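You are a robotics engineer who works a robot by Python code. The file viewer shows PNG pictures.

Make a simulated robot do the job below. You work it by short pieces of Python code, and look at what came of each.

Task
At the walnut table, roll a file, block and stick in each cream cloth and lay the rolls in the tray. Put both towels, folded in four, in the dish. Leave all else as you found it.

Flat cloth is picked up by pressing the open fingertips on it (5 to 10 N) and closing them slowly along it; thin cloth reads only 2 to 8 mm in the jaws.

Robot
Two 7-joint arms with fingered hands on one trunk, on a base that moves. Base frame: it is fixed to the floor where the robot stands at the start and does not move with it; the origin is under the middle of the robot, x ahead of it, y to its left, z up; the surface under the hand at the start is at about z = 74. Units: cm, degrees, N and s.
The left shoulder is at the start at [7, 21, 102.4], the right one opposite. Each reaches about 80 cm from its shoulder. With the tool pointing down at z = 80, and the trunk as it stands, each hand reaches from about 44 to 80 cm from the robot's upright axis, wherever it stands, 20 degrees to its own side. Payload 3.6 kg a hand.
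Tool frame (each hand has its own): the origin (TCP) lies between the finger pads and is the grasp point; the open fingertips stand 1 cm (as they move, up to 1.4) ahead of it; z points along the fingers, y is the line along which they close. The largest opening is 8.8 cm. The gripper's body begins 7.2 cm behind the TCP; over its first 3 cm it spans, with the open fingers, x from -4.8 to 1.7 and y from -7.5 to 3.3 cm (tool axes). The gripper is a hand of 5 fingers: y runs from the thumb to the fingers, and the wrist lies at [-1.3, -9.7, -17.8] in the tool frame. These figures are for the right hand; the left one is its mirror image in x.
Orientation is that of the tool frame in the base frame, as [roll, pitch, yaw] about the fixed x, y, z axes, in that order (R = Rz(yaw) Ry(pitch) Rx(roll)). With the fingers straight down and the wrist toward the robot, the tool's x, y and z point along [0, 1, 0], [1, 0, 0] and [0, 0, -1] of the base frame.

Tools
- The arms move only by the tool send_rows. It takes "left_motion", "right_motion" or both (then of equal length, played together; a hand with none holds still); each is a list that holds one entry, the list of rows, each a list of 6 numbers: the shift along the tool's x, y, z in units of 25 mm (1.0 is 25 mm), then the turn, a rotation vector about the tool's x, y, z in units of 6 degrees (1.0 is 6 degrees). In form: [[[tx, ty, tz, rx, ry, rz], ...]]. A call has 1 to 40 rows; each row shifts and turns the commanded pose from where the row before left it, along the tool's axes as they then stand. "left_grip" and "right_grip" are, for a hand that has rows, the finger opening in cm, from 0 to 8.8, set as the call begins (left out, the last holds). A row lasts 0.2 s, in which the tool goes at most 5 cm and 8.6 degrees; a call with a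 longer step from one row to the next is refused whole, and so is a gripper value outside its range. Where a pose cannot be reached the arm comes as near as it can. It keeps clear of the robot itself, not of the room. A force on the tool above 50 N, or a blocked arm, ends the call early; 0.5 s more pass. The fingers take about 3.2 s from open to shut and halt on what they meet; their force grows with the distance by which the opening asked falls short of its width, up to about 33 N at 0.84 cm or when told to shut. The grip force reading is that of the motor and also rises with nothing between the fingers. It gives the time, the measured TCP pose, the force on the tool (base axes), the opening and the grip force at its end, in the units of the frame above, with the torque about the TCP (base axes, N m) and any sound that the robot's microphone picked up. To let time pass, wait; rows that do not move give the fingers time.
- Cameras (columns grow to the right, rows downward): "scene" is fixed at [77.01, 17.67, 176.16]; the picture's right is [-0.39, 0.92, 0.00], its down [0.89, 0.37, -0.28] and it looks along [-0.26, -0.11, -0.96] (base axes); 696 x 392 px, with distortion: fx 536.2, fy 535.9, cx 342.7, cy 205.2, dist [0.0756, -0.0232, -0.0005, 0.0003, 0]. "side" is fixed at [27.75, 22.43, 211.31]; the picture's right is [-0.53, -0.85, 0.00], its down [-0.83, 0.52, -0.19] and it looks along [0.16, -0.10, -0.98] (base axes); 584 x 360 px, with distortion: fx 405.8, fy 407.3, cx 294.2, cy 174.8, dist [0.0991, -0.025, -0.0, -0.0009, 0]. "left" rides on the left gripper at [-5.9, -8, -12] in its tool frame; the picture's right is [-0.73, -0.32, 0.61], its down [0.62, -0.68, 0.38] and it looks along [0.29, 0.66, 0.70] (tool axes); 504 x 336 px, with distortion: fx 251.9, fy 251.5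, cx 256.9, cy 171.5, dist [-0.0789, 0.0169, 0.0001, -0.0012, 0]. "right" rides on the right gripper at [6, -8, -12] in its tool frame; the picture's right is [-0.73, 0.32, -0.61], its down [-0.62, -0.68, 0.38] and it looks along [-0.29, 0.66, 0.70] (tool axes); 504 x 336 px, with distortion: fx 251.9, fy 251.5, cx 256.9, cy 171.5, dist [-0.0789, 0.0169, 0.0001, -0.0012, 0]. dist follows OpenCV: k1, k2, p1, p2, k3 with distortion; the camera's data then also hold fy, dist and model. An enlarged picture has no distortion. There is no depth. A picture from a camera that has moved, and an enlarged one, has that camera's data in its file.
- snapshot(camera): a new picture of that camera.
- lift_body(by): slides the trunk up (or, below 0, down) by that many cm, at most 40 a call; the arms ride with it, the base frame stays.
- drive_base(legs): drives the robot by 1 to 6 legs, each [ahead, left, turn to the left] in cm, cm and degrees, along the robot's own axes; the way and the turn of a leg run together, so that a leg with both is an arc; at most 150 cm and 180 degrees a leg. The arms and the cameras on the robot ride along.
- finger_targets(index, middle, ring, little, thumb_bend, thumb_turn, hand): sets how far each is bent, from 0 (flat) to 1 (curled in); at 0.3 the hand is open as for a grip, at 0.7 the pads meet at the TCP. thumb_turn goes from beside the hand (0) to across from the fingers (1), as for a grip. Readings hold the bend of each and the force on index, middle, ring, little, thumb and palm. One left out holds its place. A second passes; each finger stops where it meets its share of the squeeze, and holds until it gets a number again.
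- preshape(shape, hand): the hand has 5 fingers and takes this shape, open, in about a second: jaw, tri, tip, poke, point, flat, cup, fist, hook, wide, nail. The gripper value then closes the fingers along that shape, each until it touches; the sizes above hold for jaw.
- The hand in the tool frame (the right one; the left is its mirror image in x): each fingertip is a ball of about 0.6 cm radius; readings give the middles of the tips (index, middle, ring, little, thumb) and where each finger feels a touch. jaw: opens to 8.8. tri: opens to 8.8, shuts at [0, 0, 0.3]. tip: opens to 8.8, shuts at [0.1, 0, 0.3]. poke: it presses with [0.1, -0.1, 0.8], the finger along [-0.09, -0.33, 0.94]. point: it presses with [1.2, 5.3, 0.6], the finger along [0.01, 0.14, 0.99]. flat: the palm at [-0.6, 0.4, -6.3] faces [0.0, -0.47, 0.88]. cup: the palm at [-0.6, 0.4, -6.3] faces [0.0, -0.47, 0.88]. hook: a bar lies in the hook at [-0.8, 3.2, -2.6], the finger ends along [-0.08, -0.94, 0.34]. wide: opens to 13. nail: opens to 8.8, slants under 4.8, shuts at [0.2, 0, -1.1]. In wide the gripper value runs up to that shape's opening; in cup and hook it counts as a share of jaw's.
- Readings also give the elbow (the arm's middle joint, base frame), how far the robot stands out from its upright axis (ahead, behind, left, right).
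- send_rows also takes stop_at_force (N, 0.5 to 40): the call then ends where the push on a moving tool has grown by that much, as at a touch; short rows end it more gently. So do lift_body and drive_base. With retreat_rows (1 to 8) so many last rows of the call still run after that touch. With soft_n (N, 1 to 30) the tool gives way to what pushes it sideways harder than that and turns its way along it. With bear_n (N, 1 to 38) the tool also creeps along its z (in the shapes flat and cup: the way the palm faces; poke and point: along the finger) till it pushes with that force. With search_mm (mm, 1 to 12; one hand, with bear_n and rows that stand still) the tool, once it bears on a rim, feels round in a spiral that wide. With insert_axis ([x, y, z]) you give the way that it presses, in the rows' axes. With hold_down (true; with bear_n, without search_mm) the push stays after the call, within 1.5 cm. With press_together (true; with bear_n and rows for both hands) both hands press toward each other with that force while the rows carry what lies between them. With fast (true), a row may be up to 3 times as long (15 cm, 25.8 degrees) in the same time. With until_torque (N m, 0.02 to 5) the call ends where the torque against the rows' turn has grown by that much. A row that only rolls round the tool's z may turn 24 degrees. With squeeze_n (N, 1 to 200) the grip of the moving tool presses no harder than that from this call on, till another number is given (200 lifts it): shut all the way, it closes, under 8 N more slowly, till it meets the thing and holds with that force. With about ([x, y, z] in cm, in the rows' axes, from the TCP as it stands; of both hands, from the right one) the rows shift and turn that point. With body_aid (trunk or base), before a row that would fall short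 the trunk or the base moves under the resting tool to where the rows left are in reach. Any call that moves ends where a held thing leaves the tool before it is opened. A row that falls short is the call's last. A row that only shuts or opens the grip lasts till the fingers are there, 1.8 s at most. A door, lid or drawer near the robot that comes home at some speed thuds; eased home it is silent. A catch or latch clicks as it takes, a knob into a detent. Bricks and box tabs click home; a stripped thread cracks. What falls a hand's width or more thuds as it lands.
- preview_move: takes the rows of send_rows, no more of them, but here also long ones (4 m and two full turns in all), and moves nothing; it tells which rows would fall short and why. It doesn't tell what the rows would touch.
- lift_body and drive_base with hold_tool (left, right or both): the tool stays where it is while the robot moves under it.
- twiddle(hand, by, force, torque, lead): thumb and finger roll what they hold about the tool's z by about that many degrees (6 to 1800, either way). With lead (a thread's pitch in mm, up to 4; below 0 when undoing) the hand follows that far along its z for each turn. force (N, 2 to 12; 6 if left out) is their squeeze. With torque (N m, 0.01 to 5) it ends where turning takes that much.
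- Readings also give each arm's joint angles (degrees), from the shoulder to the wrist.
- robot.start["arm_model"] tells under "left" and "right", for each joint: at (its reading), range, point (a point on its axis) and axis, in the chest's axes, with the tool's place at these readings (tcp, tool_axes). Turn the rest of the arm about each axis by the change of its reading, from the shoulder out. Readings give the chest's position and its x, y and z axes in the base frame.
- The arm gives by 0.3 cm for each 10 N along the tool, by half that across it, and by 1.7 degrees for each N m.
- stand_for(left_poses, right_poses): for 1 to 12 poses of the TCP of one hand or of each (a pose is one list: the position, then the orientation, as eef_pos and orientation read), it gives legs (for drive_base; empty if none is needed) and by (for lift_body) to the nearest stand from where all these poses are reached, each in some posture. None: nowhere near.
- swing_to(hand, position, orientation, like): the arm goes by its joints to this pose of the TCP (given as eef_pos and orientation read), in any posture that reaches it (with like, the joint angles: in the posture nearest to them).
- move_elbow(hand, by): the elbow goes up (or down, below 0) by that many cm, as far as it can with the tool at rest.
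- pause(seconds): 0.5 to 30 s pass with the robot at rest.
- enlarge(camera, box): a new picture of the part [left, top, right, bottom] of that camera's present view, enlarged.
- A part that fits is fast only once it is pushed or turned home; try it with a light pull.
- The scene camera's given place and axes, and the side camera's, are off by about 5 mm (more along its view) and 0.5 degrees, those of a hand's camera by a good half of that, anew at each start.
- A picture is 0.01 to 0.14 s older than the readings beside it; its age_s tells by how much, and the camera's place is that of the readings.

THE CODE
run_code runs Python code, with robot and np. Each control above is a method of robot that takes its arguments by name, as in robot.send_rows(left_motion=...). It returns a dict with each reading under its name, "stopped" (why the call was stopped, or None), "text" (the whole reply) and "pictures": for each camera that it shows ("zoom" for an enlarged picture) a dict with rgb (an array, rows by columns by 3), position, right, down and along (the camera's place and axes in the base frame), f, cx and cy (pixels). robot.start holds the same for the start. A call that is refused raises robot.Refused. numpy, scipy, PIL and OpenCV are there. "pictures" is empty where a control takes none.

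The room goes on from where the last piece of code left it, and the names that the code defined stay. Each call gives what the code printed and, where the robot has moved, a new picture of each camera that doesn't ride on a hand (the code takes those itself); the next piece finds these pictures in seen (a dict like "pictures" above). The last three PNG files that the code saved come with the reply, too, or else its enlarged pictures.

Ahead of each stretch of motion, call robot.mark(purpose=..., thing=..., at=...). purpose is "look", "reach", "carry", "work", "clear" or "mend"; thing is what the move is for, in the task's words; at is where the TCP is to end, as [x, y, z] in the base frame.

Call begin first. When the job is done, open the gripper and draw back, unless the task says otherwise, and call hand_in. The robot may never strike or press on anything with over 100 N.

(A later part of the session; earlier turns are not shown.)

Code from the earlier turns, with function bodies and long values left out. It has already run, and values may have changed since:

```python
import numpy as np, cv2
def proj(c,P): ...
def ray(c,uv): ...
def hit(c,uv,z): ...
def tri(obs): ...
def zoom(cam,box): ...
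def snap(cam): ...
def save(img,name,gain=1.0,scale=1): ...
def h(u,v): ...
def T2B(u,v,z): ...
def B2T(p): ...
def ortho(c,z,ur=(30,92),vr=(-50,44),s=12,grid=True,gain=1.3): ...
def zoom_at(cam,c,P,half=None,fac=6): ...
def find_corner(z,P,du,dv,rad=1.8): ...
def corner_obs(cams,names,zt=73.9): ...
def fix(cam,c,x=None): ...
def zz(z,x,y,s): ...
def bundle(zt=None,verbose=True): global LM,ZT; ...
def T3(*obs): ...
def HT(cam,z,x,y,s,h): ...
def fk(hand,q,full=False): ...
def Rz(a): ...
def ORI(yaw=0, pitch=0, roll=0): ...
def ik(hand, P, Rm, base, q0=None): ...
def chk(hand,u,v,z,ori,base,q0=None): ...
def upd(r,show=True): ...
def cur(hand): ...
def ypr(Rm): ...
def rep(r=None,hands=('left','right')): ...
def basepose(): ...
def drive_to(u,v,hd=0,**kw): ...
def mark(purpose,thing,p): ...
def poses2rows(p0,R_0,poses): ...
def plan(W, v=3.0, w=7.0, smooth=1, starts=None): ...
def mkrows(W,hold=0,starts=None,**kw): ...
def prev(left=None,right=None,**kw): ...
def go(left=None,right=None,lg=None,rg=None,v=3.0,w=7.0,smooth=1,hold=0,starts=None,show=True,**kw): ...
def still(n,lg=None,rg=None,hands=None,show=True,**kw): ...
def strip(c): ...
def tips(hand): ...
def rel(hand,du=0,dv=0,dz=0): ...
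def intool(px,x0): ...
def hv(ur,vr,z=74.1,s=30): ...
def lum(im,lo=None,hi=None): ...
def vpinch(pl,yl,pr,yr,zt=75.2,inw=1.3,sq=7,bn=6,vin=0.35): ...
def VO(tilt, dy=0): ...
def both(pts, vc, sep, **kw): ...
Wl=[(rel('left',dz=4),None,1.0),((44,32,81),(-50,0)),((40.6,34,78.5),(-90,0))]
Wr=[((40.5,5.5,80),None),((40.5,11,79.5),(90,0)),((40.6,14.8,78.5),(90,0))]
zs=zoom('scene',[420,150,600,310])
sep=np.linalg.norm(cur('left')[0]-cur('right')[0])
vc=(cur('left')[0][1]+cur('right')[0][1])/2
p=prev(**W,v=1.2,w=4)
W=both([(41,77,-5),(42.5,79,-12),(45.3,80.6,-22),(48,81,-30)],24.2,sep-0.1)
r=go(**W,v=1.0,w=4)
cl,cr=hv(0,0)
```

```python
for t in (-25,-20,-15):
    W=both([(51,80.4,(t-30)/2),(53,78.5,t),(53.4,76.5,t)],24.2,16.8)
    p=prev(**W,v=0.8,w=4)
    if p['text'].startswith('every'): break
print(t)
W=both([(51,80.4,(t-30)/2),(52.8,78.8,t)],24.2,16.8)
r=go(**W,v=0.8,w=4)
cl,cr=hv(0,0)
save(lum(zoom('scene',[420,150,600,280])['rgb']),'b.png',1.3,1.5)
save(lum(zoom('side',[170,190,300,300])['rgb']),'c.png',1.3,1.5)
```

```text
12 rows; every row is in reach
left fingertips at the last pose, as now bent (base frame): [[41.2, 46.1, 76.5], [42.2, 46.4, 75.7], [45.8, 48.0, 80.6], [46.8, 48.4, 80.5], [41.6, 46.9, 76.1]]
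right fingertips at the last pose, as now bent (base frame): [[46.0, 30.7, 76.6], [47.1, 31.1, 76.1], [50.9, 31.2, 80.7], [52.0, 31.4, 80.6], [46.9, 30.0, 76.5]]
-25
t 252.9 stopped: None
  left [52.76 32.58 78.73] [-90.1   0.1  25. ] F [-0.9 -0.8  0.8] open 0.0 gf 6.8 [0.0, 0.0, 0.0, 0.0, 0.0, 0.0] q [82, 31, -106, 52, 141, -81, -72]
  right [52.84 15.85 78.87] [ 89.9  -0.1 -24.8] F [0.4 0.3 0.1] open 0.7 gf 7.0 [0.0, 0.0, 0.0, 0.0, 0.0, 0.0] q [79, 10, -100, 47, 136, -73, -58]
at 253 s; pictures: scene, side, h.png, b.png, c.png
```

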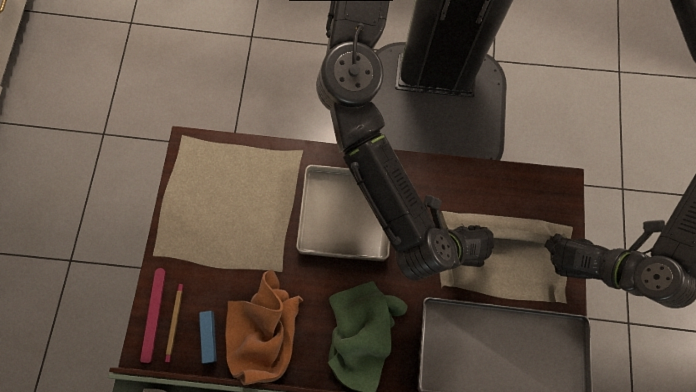

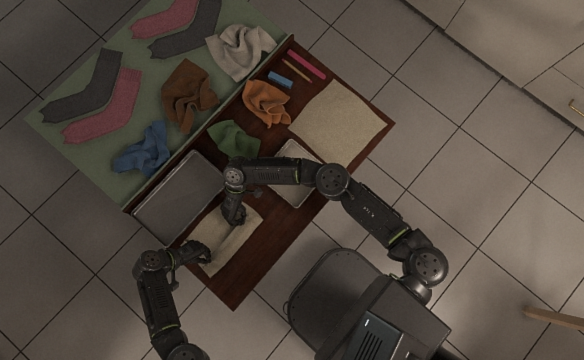

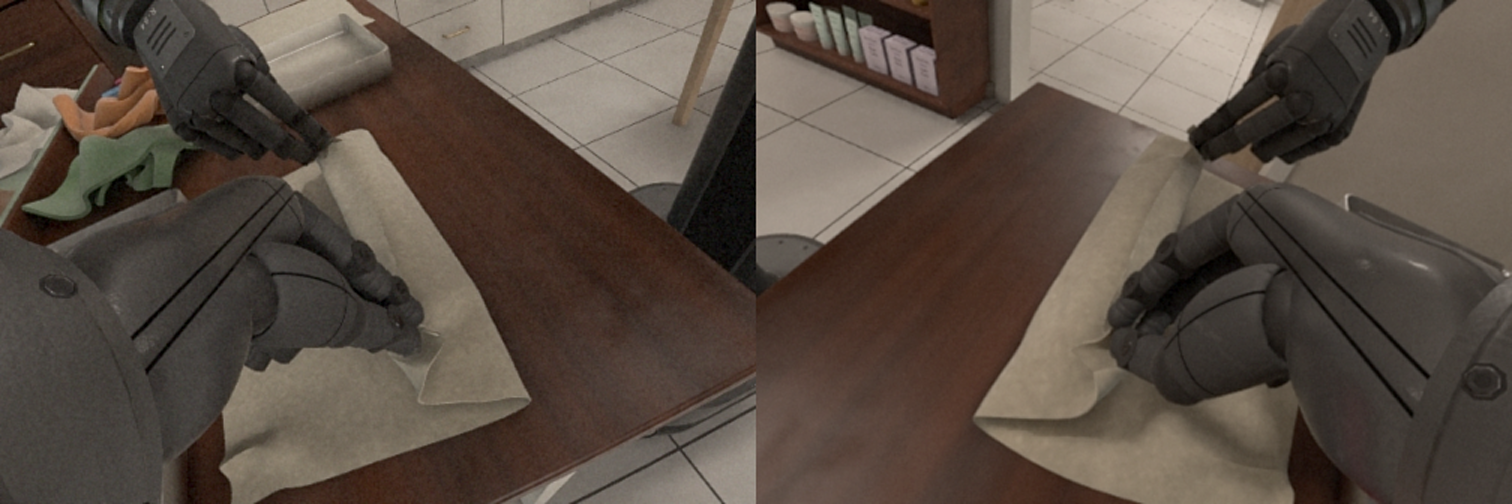

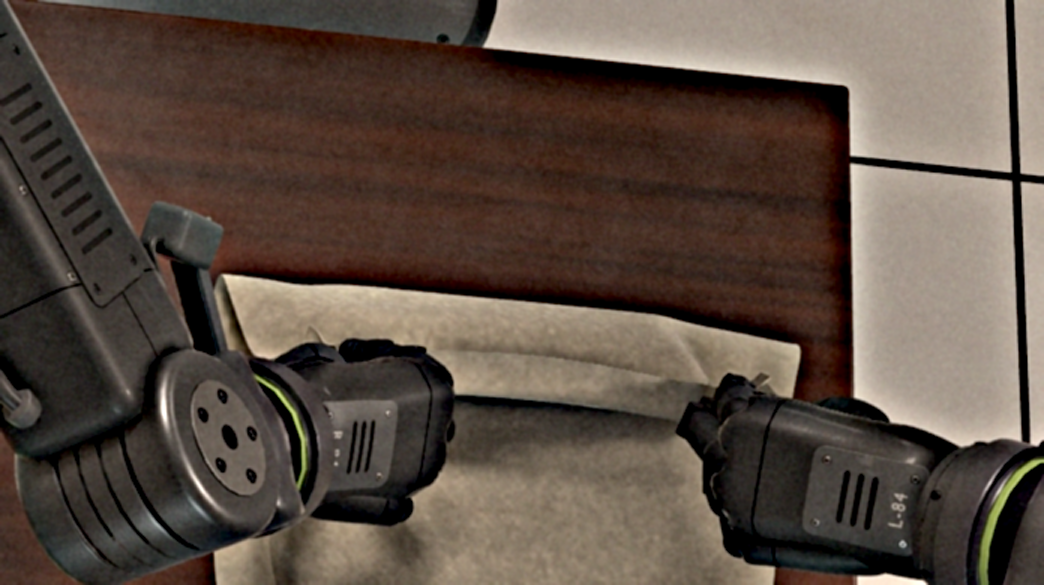

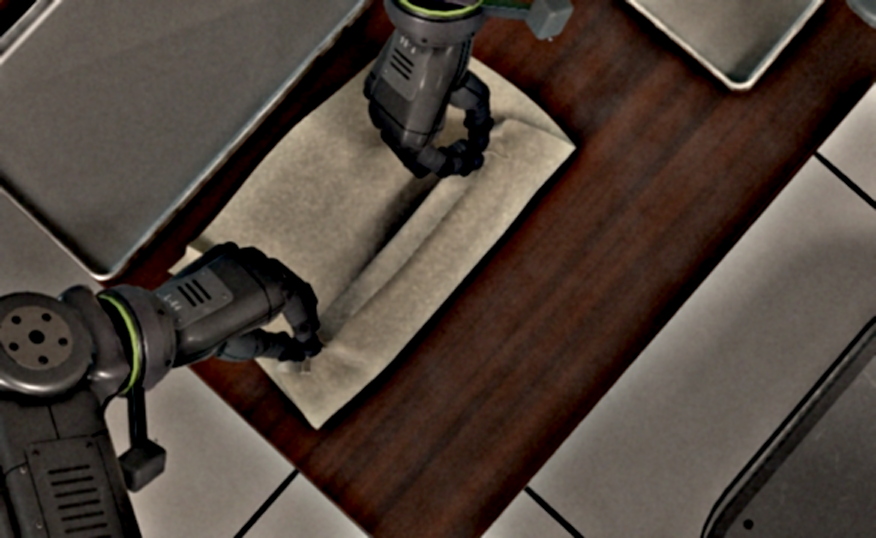

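```python
W=both([(53.5,77.3,-24),(53.4,75.8,-24)],24.2,16.8)
r=go(**W,v=0.6,w=4)
cl,cr=hv(0,0)
zs=zoom('scene',[430,190,590,280]);zd=zoom('side',[175,205,290,290])
save(lum(zs['rgb']),'b.png',1.3,1.7)
save(lum(np.vstack([ortho(fix(n,z),76,ur=(44,60),vr=(8,40),s=28) for n,z in(('scene',zs),('side',zd))])),'c.png')
```

```text
t 255.1 stopped: None
  left [53.44 32.59 75.85] [-89.7   0.1  24. ] F [-0.8 -0.9  1.3] open 0.0 gf 6.9 [0.0, 0.0, 0.0, 0.1, 0.1, 0.1] q [79, 28, -106, 46, 140, -80, -76]
  right [53.5  15.79 75.76] [ 90.    0.3 -24. ] F [0.7 0.2 1.1] open 0.7 gf 6.9 [0.0, 0.0, 0.0, 0.1, 0.0, 0.0] q [76, 7, -99, 38, 134, -74, -63]
at 255 s; pictures: scene, side, h.png, b.png, c.png
```

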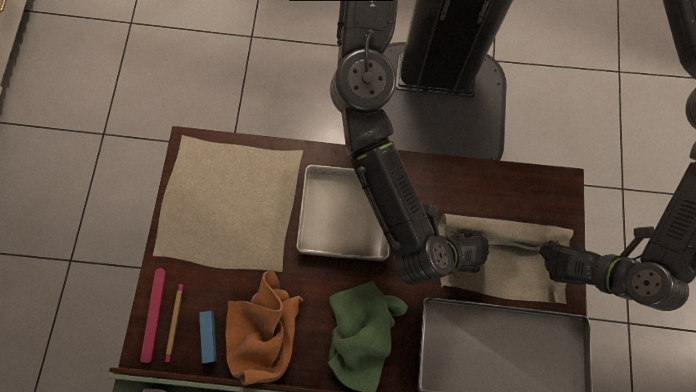

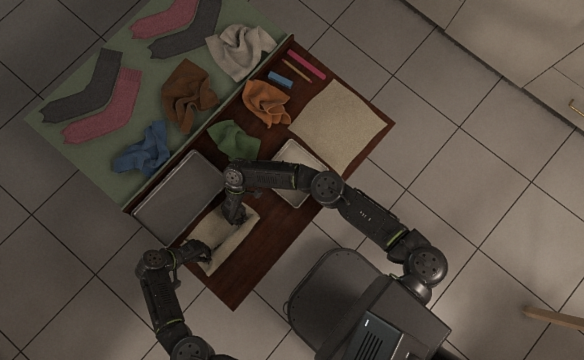

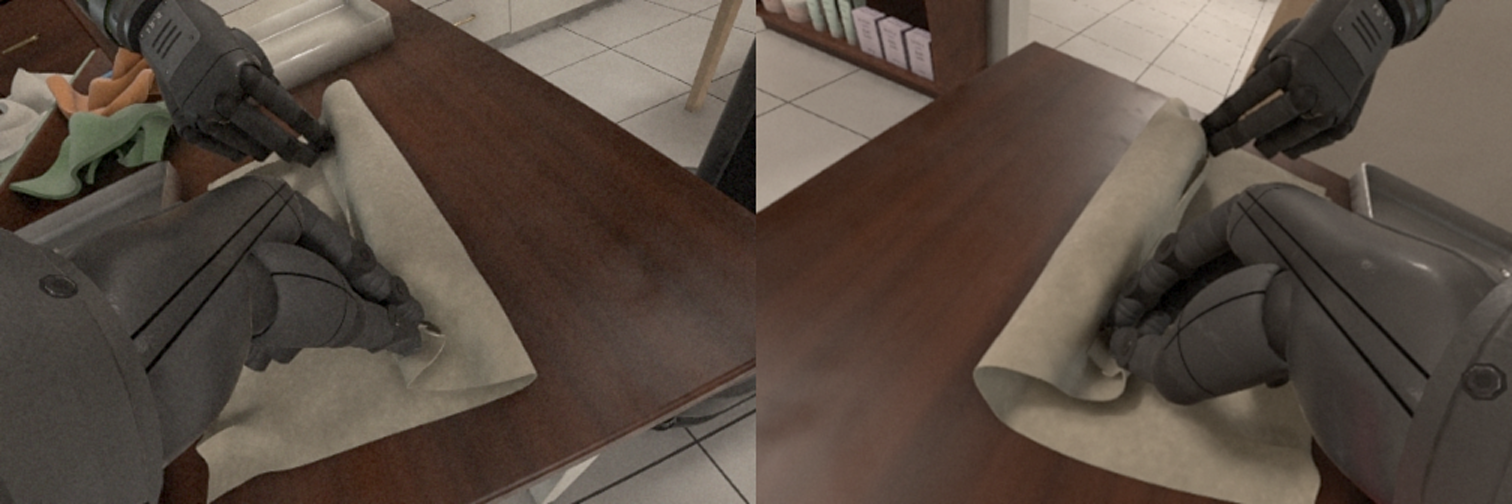

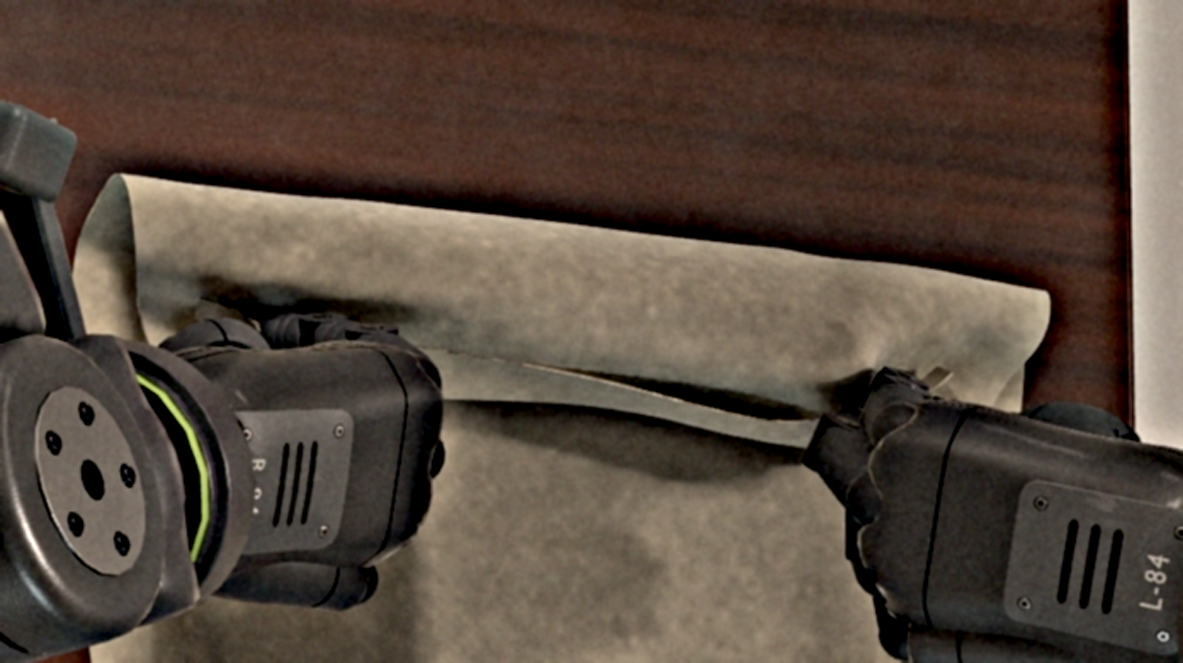

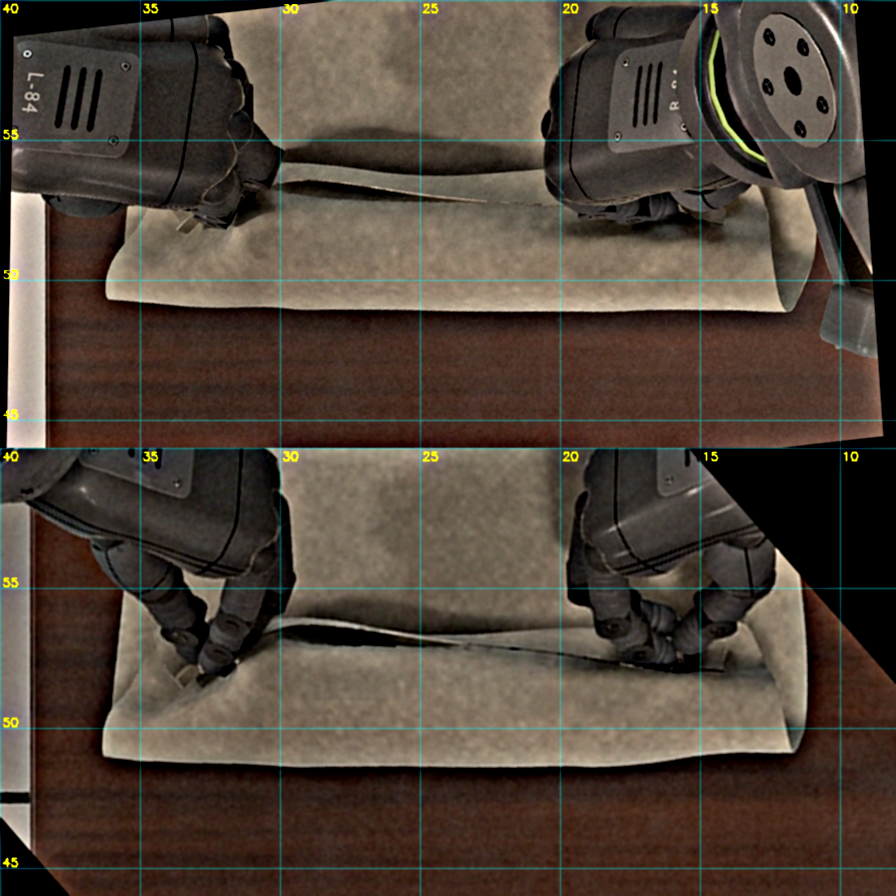

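```python
mark('clear','cream cloth',(56,33,79))
r=go(left=[(rel('left',dv=0.7,du=0.3),None)],right=[(rel('right',dv=-0.7,du=0.3),None)],v=0.2,smooth=0,lg=2.4,rg=2.4,hold=1,show=False)
mark('reach','cream cloth',(62,33,75))
Wl=[((55.2,33.4,76.6),VO(-18)[0],0.6),((57.5,33.4,79),VO(-10)[0],1.2),((61.8,33,78.5),VO(0)[0],1.5)]
Wr=[((55.2,15,76.6),VO(-18)[1],0.6),((57.5,15,79),VO(-10)[1],1.2),((61.5,14.8,78.5),VO(0)[1],1.5)]
r=go(left=Wl,right=Wr,w=4)
cl,cr=hv(0,0)
save(np.hstack([ortho(fix('left',cl),74.2,ur=(46,66),vr=(24,40),s=30),ortho(fix('right',cr),74.2,ur=(46,66),vr=(8,24),s=30)]),'a.png')
zs=zoom('scene',[430,190,600,310]);save(lum(zs['rgb']),'b.png',1.3,1.7)
```

```text
t 259.9 stopped: None
  left [61.73 32.92 78.55] [-90.3  -0.1   0. ] F [-0.6  0.5 -0.3] open 2.33 gf 0.1 [0.1, 0.0, 0.1, 0.0, 0.0, 0.1] q [85, 28, -109, 46, 141, -65, -88]
  right [61.42 14.75 78.54] [90.1 -0.1 -0. ] F [0.2 0.  0.2] open 2.41 gf 0.0 [0.0, 0.0, 0.1, 0.0, 0.0, 0.1] q [81, 10, -99, 43, 127, -59, -71]
at 260 s; pictures: scene, side, h.png, a.png, b.png
```

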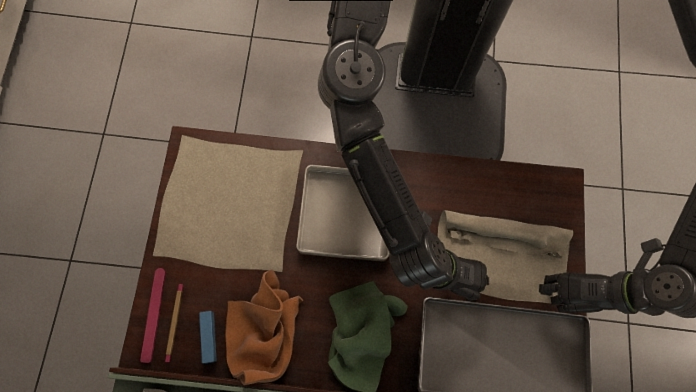

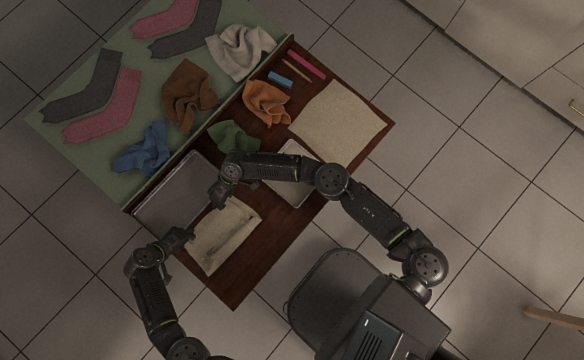

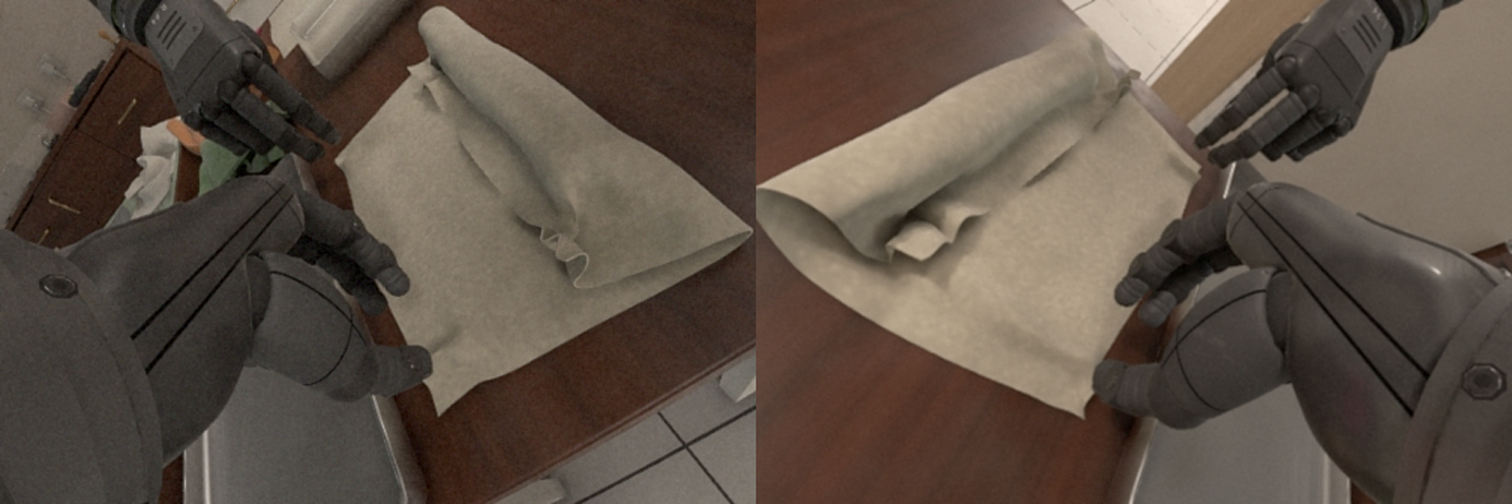

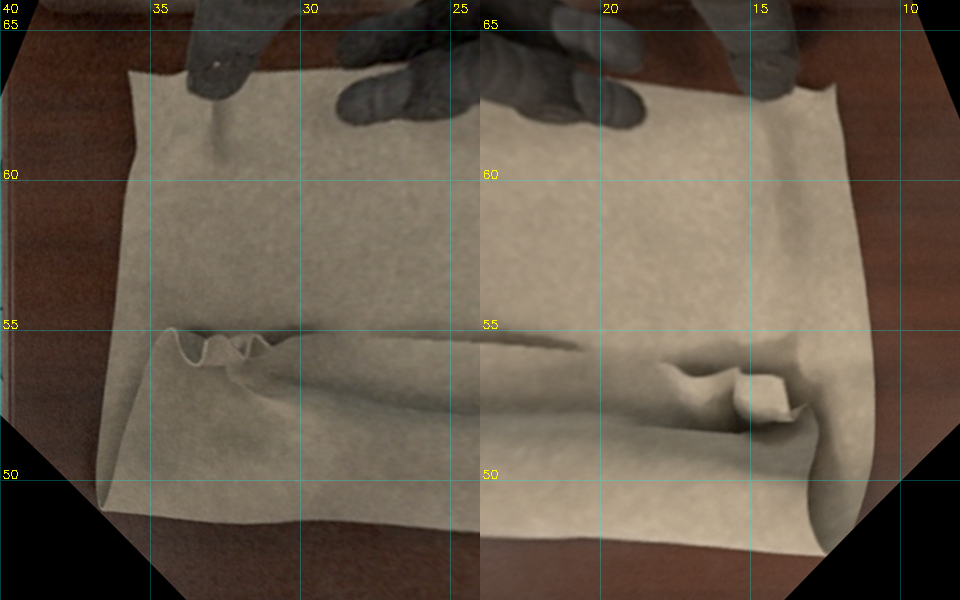

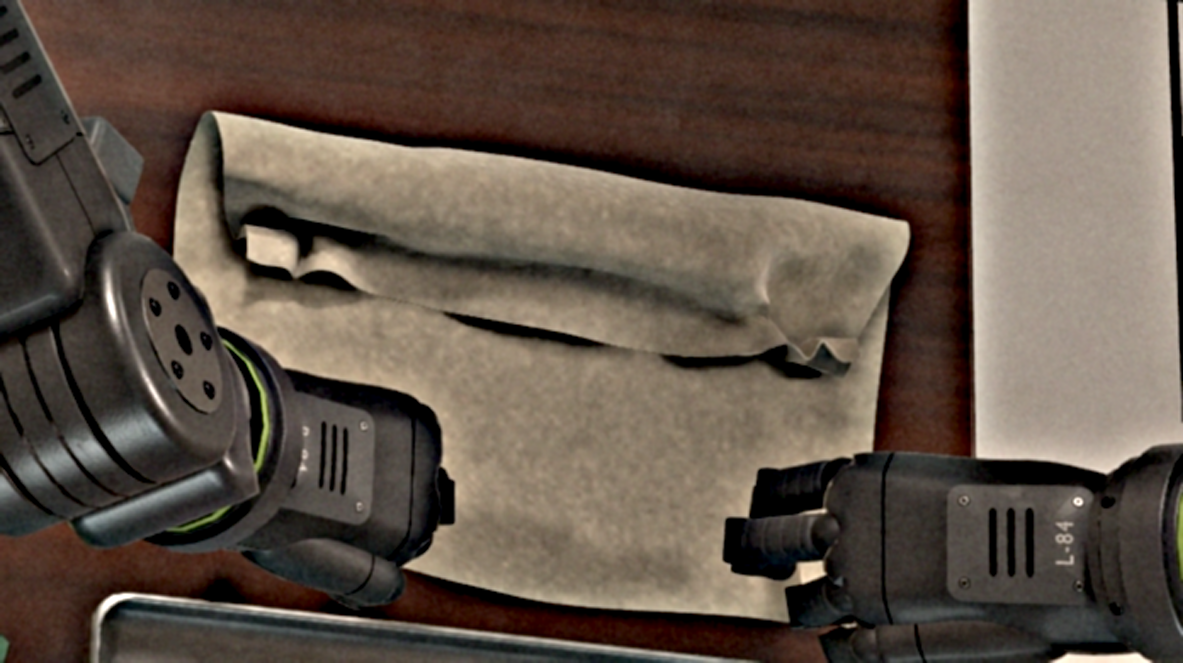

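```python
r=vpinch((62.65,33.1),-90,(62.05,14.65),88,inw=1.3)
sep=np.linalg.norm(cur('left')[0]-cur('right')[0]);vc=(cur('left')[0][1]+cur('right')[0][1])/2;print(sep,vc)
mark('work','cream cloth',(46,32,76))
W=both([(61.7,77.5,8),(59.2,81,20),(55.5,82.8,32),(51.5,83,42),(48,81.3,45)],23.9,sep-0.05)
p=prev(**W,v=1.2,w=4)
r=go(**W,v=1.2,w=4)
cl,cr=hv(0,0)
zs=zoom('scene',[430,170,600,280]);save(lum(zs['rgb']),'b.png',1.3,1.7)
save(lum(zoom('side',[170,190,300,300])['rgb']),'c.png',1.3,1.5)
```

```text
t 262.4 stopped: None
  left [62.7 33.1 75. ] [-89.7  -0.1  -0. ] F [-0.3  0.5  8.1] open 2.37 gf 0.1 [0.0, 0.0, 0.0, 0.1, 1.0, 0.0] q [78, 21, -106, 31, 141, -69, -94]
  right [62.1  14.69 75.06] [87.9 -0.2 -0.3] F [1.5 0.1 5. ] open 2.41 gf 0.1 [0.1, 0.0, 0.0, 0.1, 0.0, 0.0] q [76, 5, -97, 32, 127, -59, -75]
t 264.7 stopped: None
  left [62.76 31.88 75.16] [-89.7  -0.2  -0.2] F [ 1.9 -0.3  7.2] open 0.0 gf 6.7 [0.1, 0.5, 0.0, 0.1, 0.1, 0.0] q [79, 21, -105, 33, 140, -67, -93]
  right [62.11 15.97 75.06] [87.9  0.  -0.3] F [ 0.6 -0.2  4.6] open 0.0 gf 6.6 [0.1, 0.1, 0.1, 0.1, 0.0, 0.0] q [76, 2, -97, 30, 127, -60, -75]
[[-0.91, 0.07, 0.26], [0.48, 0.22, 0.5], [2.07, -0.55, -5.21], [3.08, -0.65, -5.7], [-0.03, -0.7, 0.4]] [[0.68, 0.07, 0.36], [-0.71, 0.2, 0.32], [-2.13, -0.57, -5.19], [-3.02, -0.72, -5.73], [0.0, -0.75, 0.33]]
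15.925250390496222 23.922504273652237
18 rows; every row is in reach
left fingertips at the last pose, as now bent (base frame): [[36.5, 43.9, 80.2], [37.6, 44.1, 81.0], [34.6, 44.1, 86.2], [34.9, 44.3, 87.2], [37.0, 44.9, 80.7]]
right fingertips at the last pose, as now bent (base frame): [[41.2, 28.9, 80.3], [42.1, 29.3, 81.3], [39.5, 27.6, 86.1], [39.8, 27.6, 87.1], [41.9, 28.2, 80.8]]
t 269.7 stopped: None
  left [47.9  31.87 80.98] [-90.3  -0.1 -44.6] F [1.2 1.2 0.9] open 0.0 gf 6.6 [0.0, 0.0, 0.0, 0.0, 0.0, 0.0] q [82, 68, -110, 125, 33, -19, -15]
  right [47.91 15.89 80.97] [90.1 -0.1 45.2] F [2.2 0.7 0. ] open 0.0 gf 6.9 [0.1, 0.0, 0.0, 0.0, 0.0, 0.0] q [78, 37, -105, 121, 16, -43, 12]
at 270 s; pictures: scene, side, h.png, b.png, c.png
```

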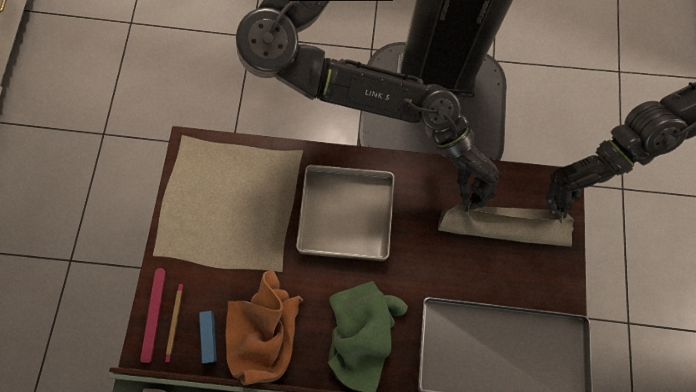

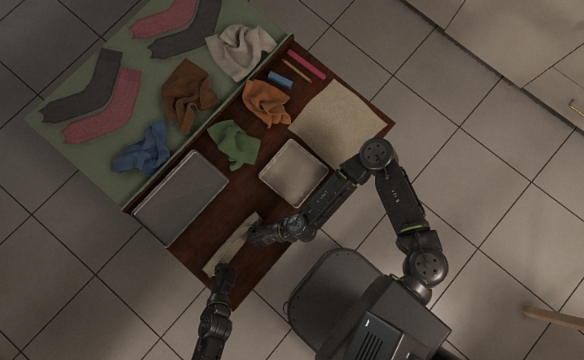

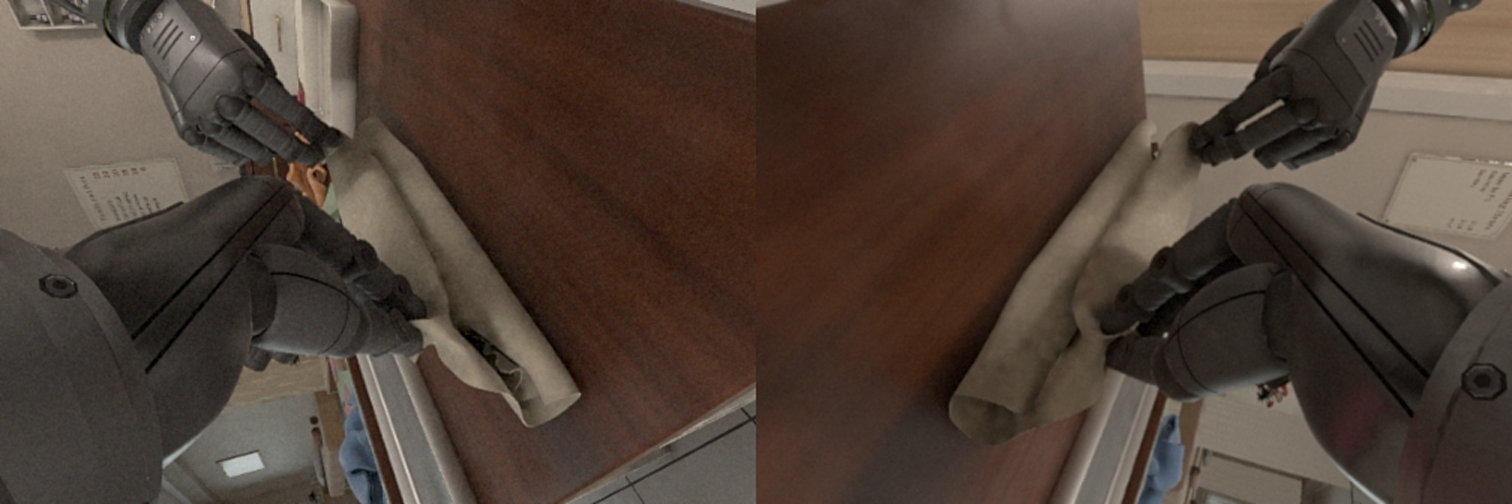

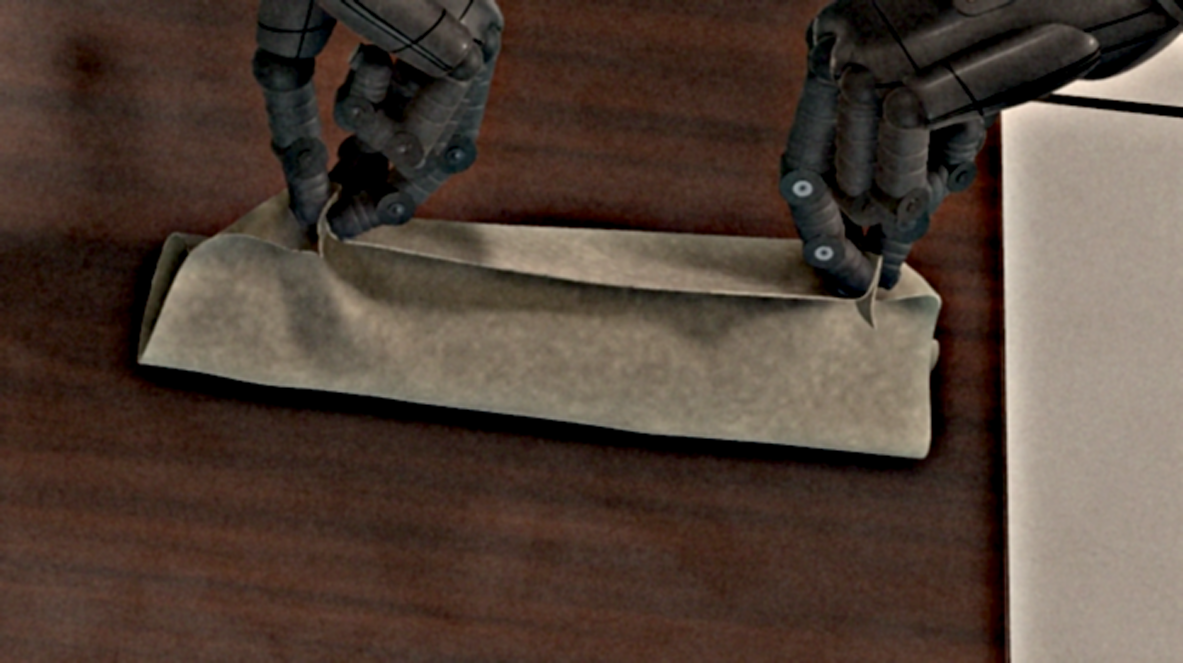

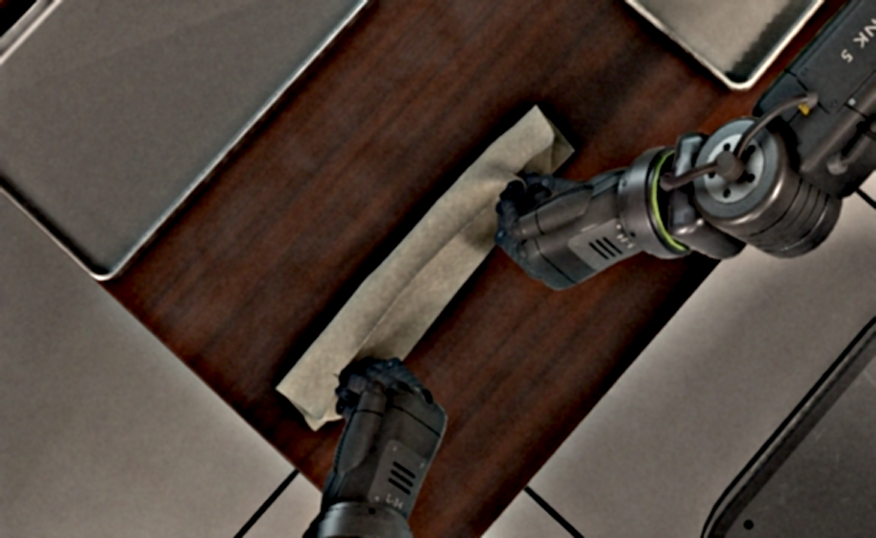

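```python
W=both([(45.9,78.6,43),(45.3,76.2,38)],23.9,sep-0.05)
r=go(**W,v=0.7,w=4)
cl,cr=hv(0,0)
zs=zoom('scene',[430,170,600,280]);zd=zoom('side',[175,205,290,290]);save(lum(zs['rgb']),'b.png',1.3,1.7)
save(lum(np.vstack([ortho(fix(n,z),75.3,ur=(42,58),vr=(8,40),s=28) for n,z in(('scene',zs),('side',zd))])),'c.png')
```

```text
t 272.1 stopped: None
  left [45.39 31.81 76.25] [-90.    0.2 -38.2] F [0.5 1.6 0.8] open 0.0 gf 6.9 [0.0, 0.0, 0.0, 0.0, 0.0, 0.0] q [77, 67, -112, 123, 32, -18, -13]
  right [45.36 16.01 76.25] [90.  -0.1 38.1] F [ 1.3  0.8 -0.3] open 0.0 gf 7.0 [0.0, 0.0, 0.0, 0.1, 0.0, 0.0] q [74, 36, -107, 119, 16, -41, 14]
at 272 s; pictures: scene, side, h.png, b.png, c.png
```

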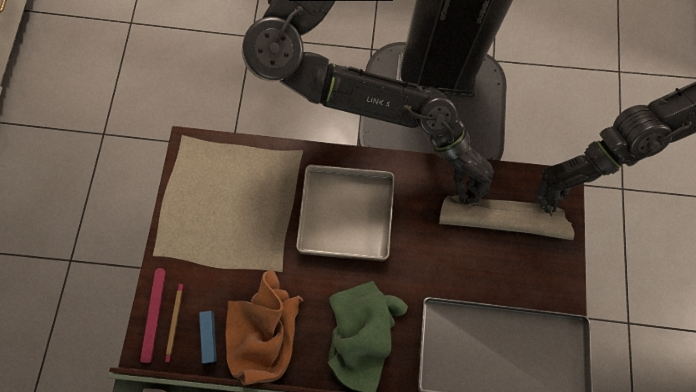

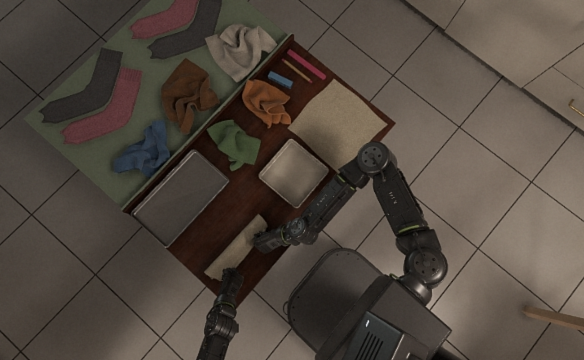

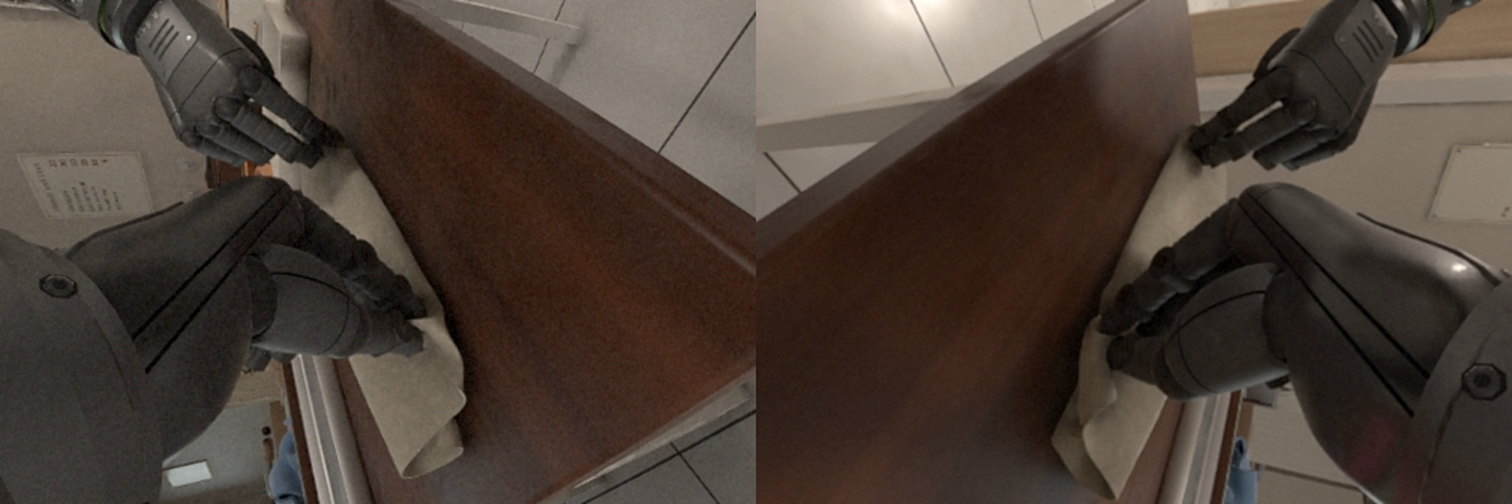

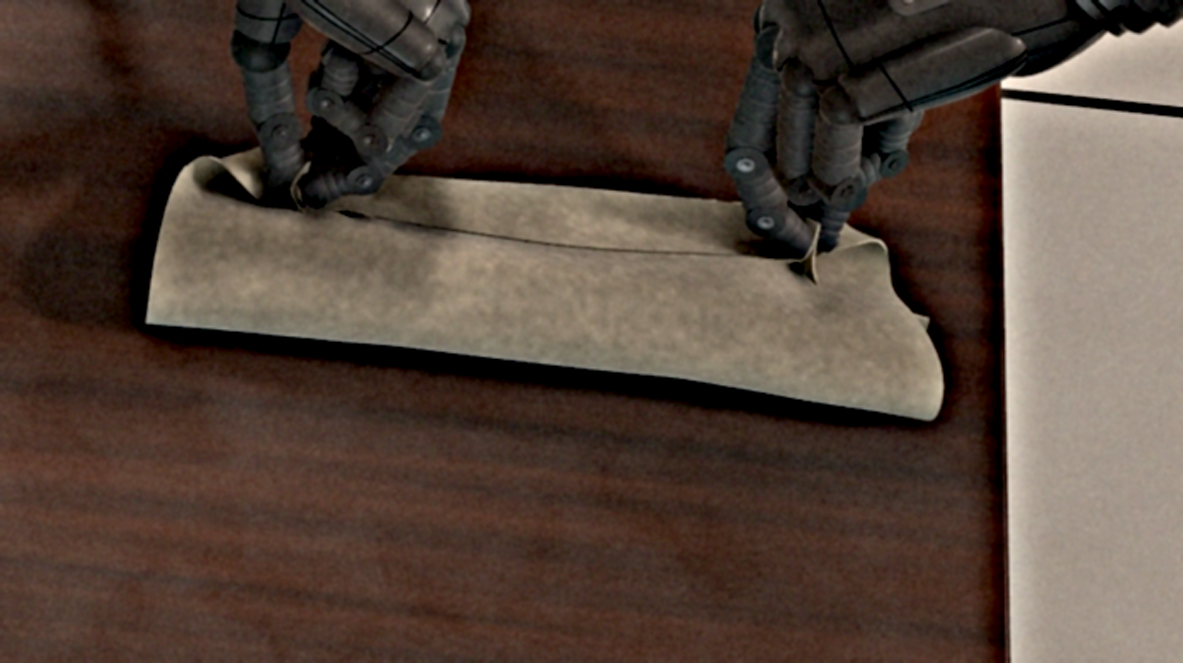

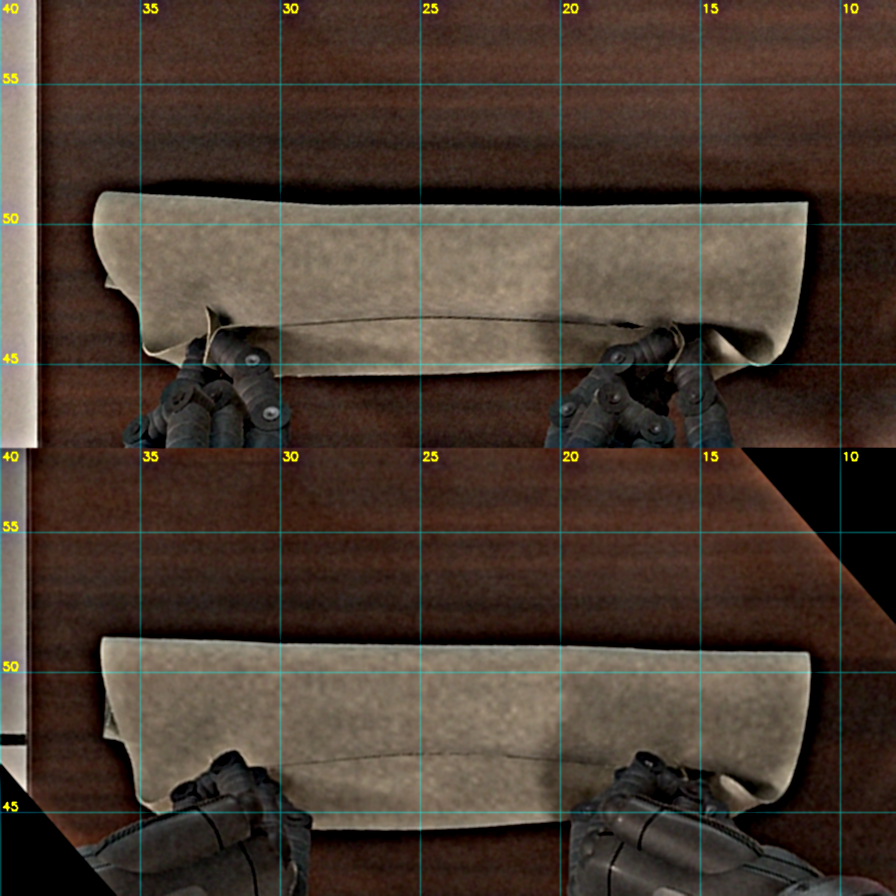

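```python
W=both([(45.5,75.6,32)],23.9,sep-0.05);r=go(**W,v=0.4,w=4,smooth=0,show=False)
mark('clear','cream cloth',(42,33,79))
r=go(left=[(rel('left',dv=0.7,du=-0.3),None)],right=[(rel('right',dv=-0.7,du=-0.3),None)],v=0.2,smooth=0,lg=2.4,rg=2.4,hold=1,show=False)
W=both([(43.3,76.0,26,0.6),(41.5,78.5,15,1.2)],23.9,17.6)
r=go(**W,w=4)
cl,cr=hv(0,0)
zs=zoom('scene',[430,170,600,280]);zd=zoom('side',[175,205,290,290]);save(lum(zs['rgb']),'b.png',1.3,1.7)
save(lum(np.vstack([ortho(fix(n,z),75.3,ur=(42,58),vr=(8,40),s=28) for n,z in(('scene',zs),('side',zd))])),'c.png')
```

```text
t 277.2 stopped: None
  left [41.47 32.68 78.45] [-89.9  -0.1 -15. ] F [ 0.5  0.5 -0.8] open 2.44 gf 0.0 [0.0, 0.1, 0.0, 0.1, 0.1, 0.0] q [98, 66, -125, 123, 94, -27, -48]
  right [41.45 15.11 78.54] [90.  -0.1 15.1] F [ 0.9  0.2 -0.6] open 2.48 gf 0.0 [0.0, 0.0, 0.0, 0.1, 0.1, 0.1] q [91, 35, -116, 120, 57, -31, 6]
at 277 s; pictures: scene, side, h.png, b.png, c.png
```

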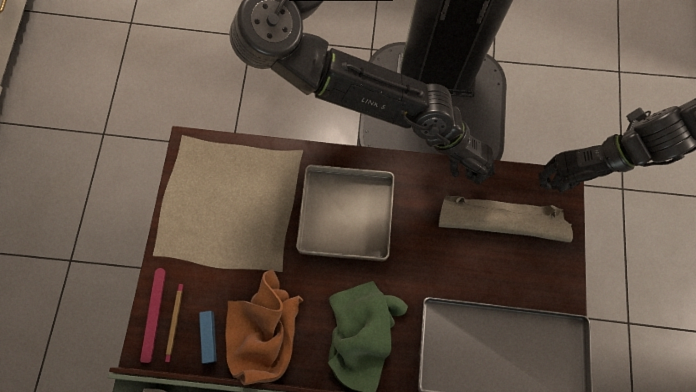

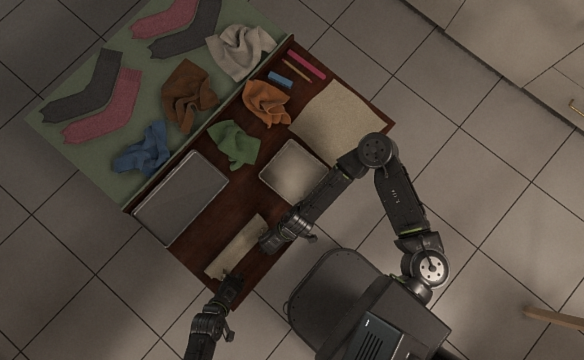

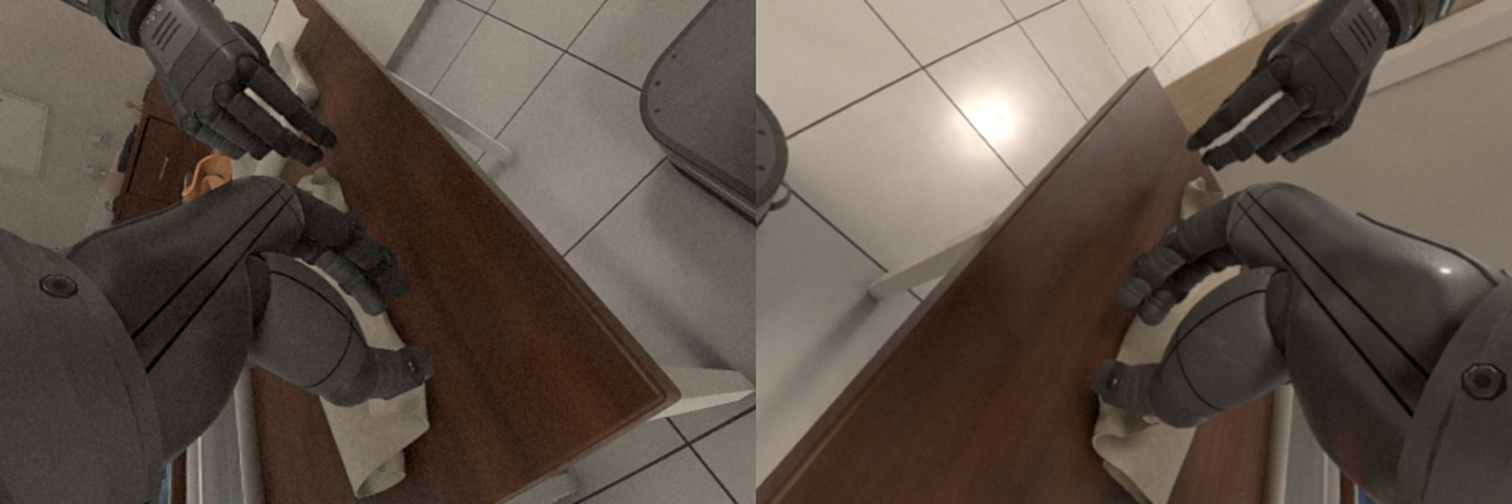

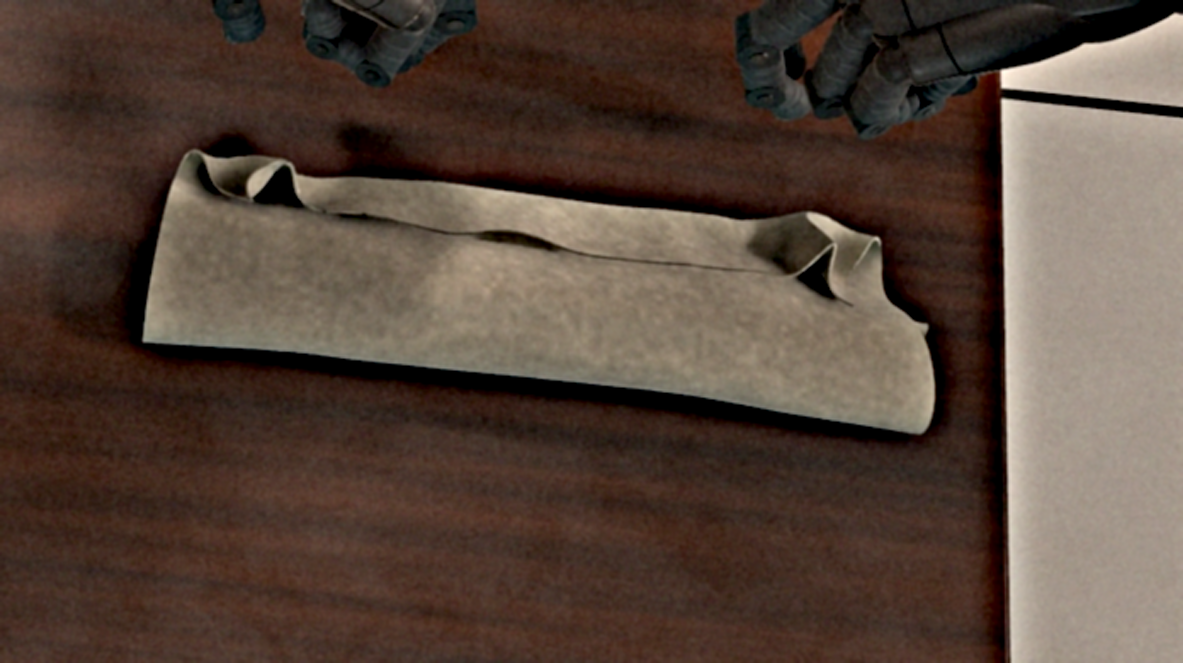

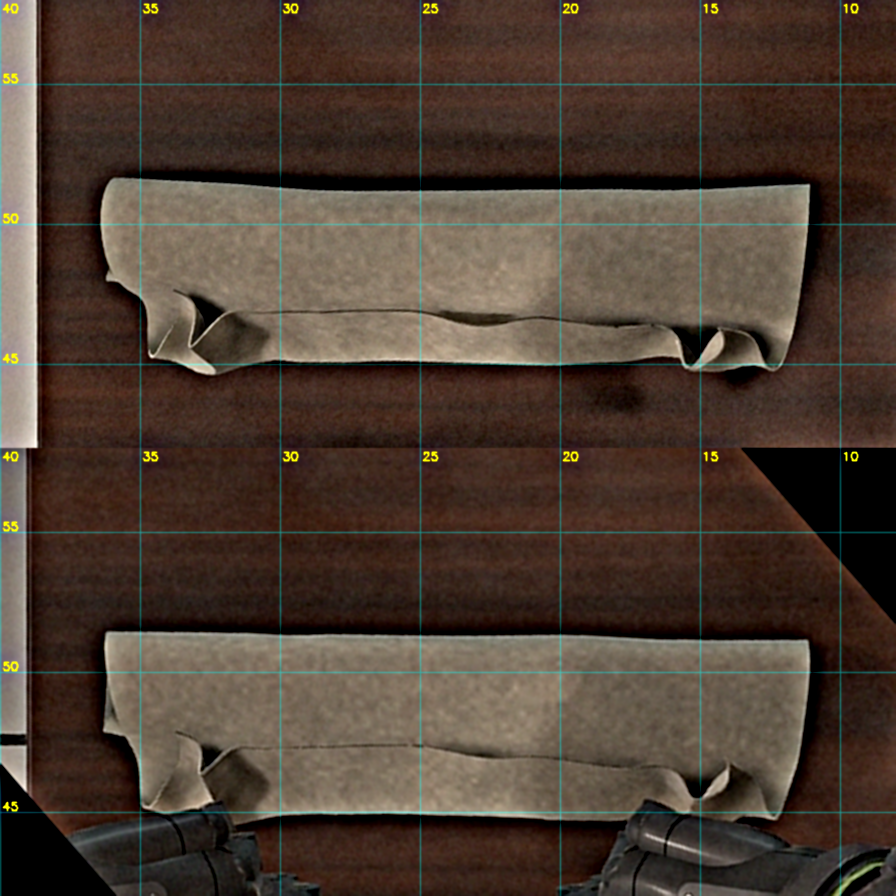

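```python
mark('reach','roll',(49,23.4,75.9))
r=upd(robot.preshape(shape='jaw',hand='left'),False)
Wl=[((44,31,82),(-65,0)),((50,25,81.5),(-15,0)),((53.0,23.4,79.5),(0,0),1.5)]
Wr=[((42,8,83),(75,0)),((45,-4,86),(50,0)),((46,-6,86),(45,0))]
r=go(left=Wl,right=Wr,w=8)
print(tips('left').round(2))
cl,cr=hv(0,0)
zl=zoom('left',[200,100,460,336]);save(lum(zl['rgb']),'a.png',1.3,2)
```

```text
t 282.4 stopped: None
  left [53.   23.36 79.48] [-0.1 -0.2 -0.3] F [-0.   0.2 -0.2] open 8.7 gf 0.1 [0.0, 0.0, 0.1, 0.1, 0.0, 0.1] q [88, 33, -109, 109, 42, -68, 91]
  right [46.05 -6.03 85.93] [45.4 -0.   0. ] F [-0.1  0.1  0.4] open 2.48 gf 0.1 [0.0, 0.0, 0.0, 0.1, 0.0, 0.0] q [109, 69, -122, 122, 83, -38, 8]
[[57.6  22.83 79.09]
 [58.01 24.22 79.16]
 [57.96 25.66 79.48]
 [57.8  27.06 81.12]
 [48.01 23.37 79.37]]
at 282 s; pictures: scene, side, h.png, a.png
```

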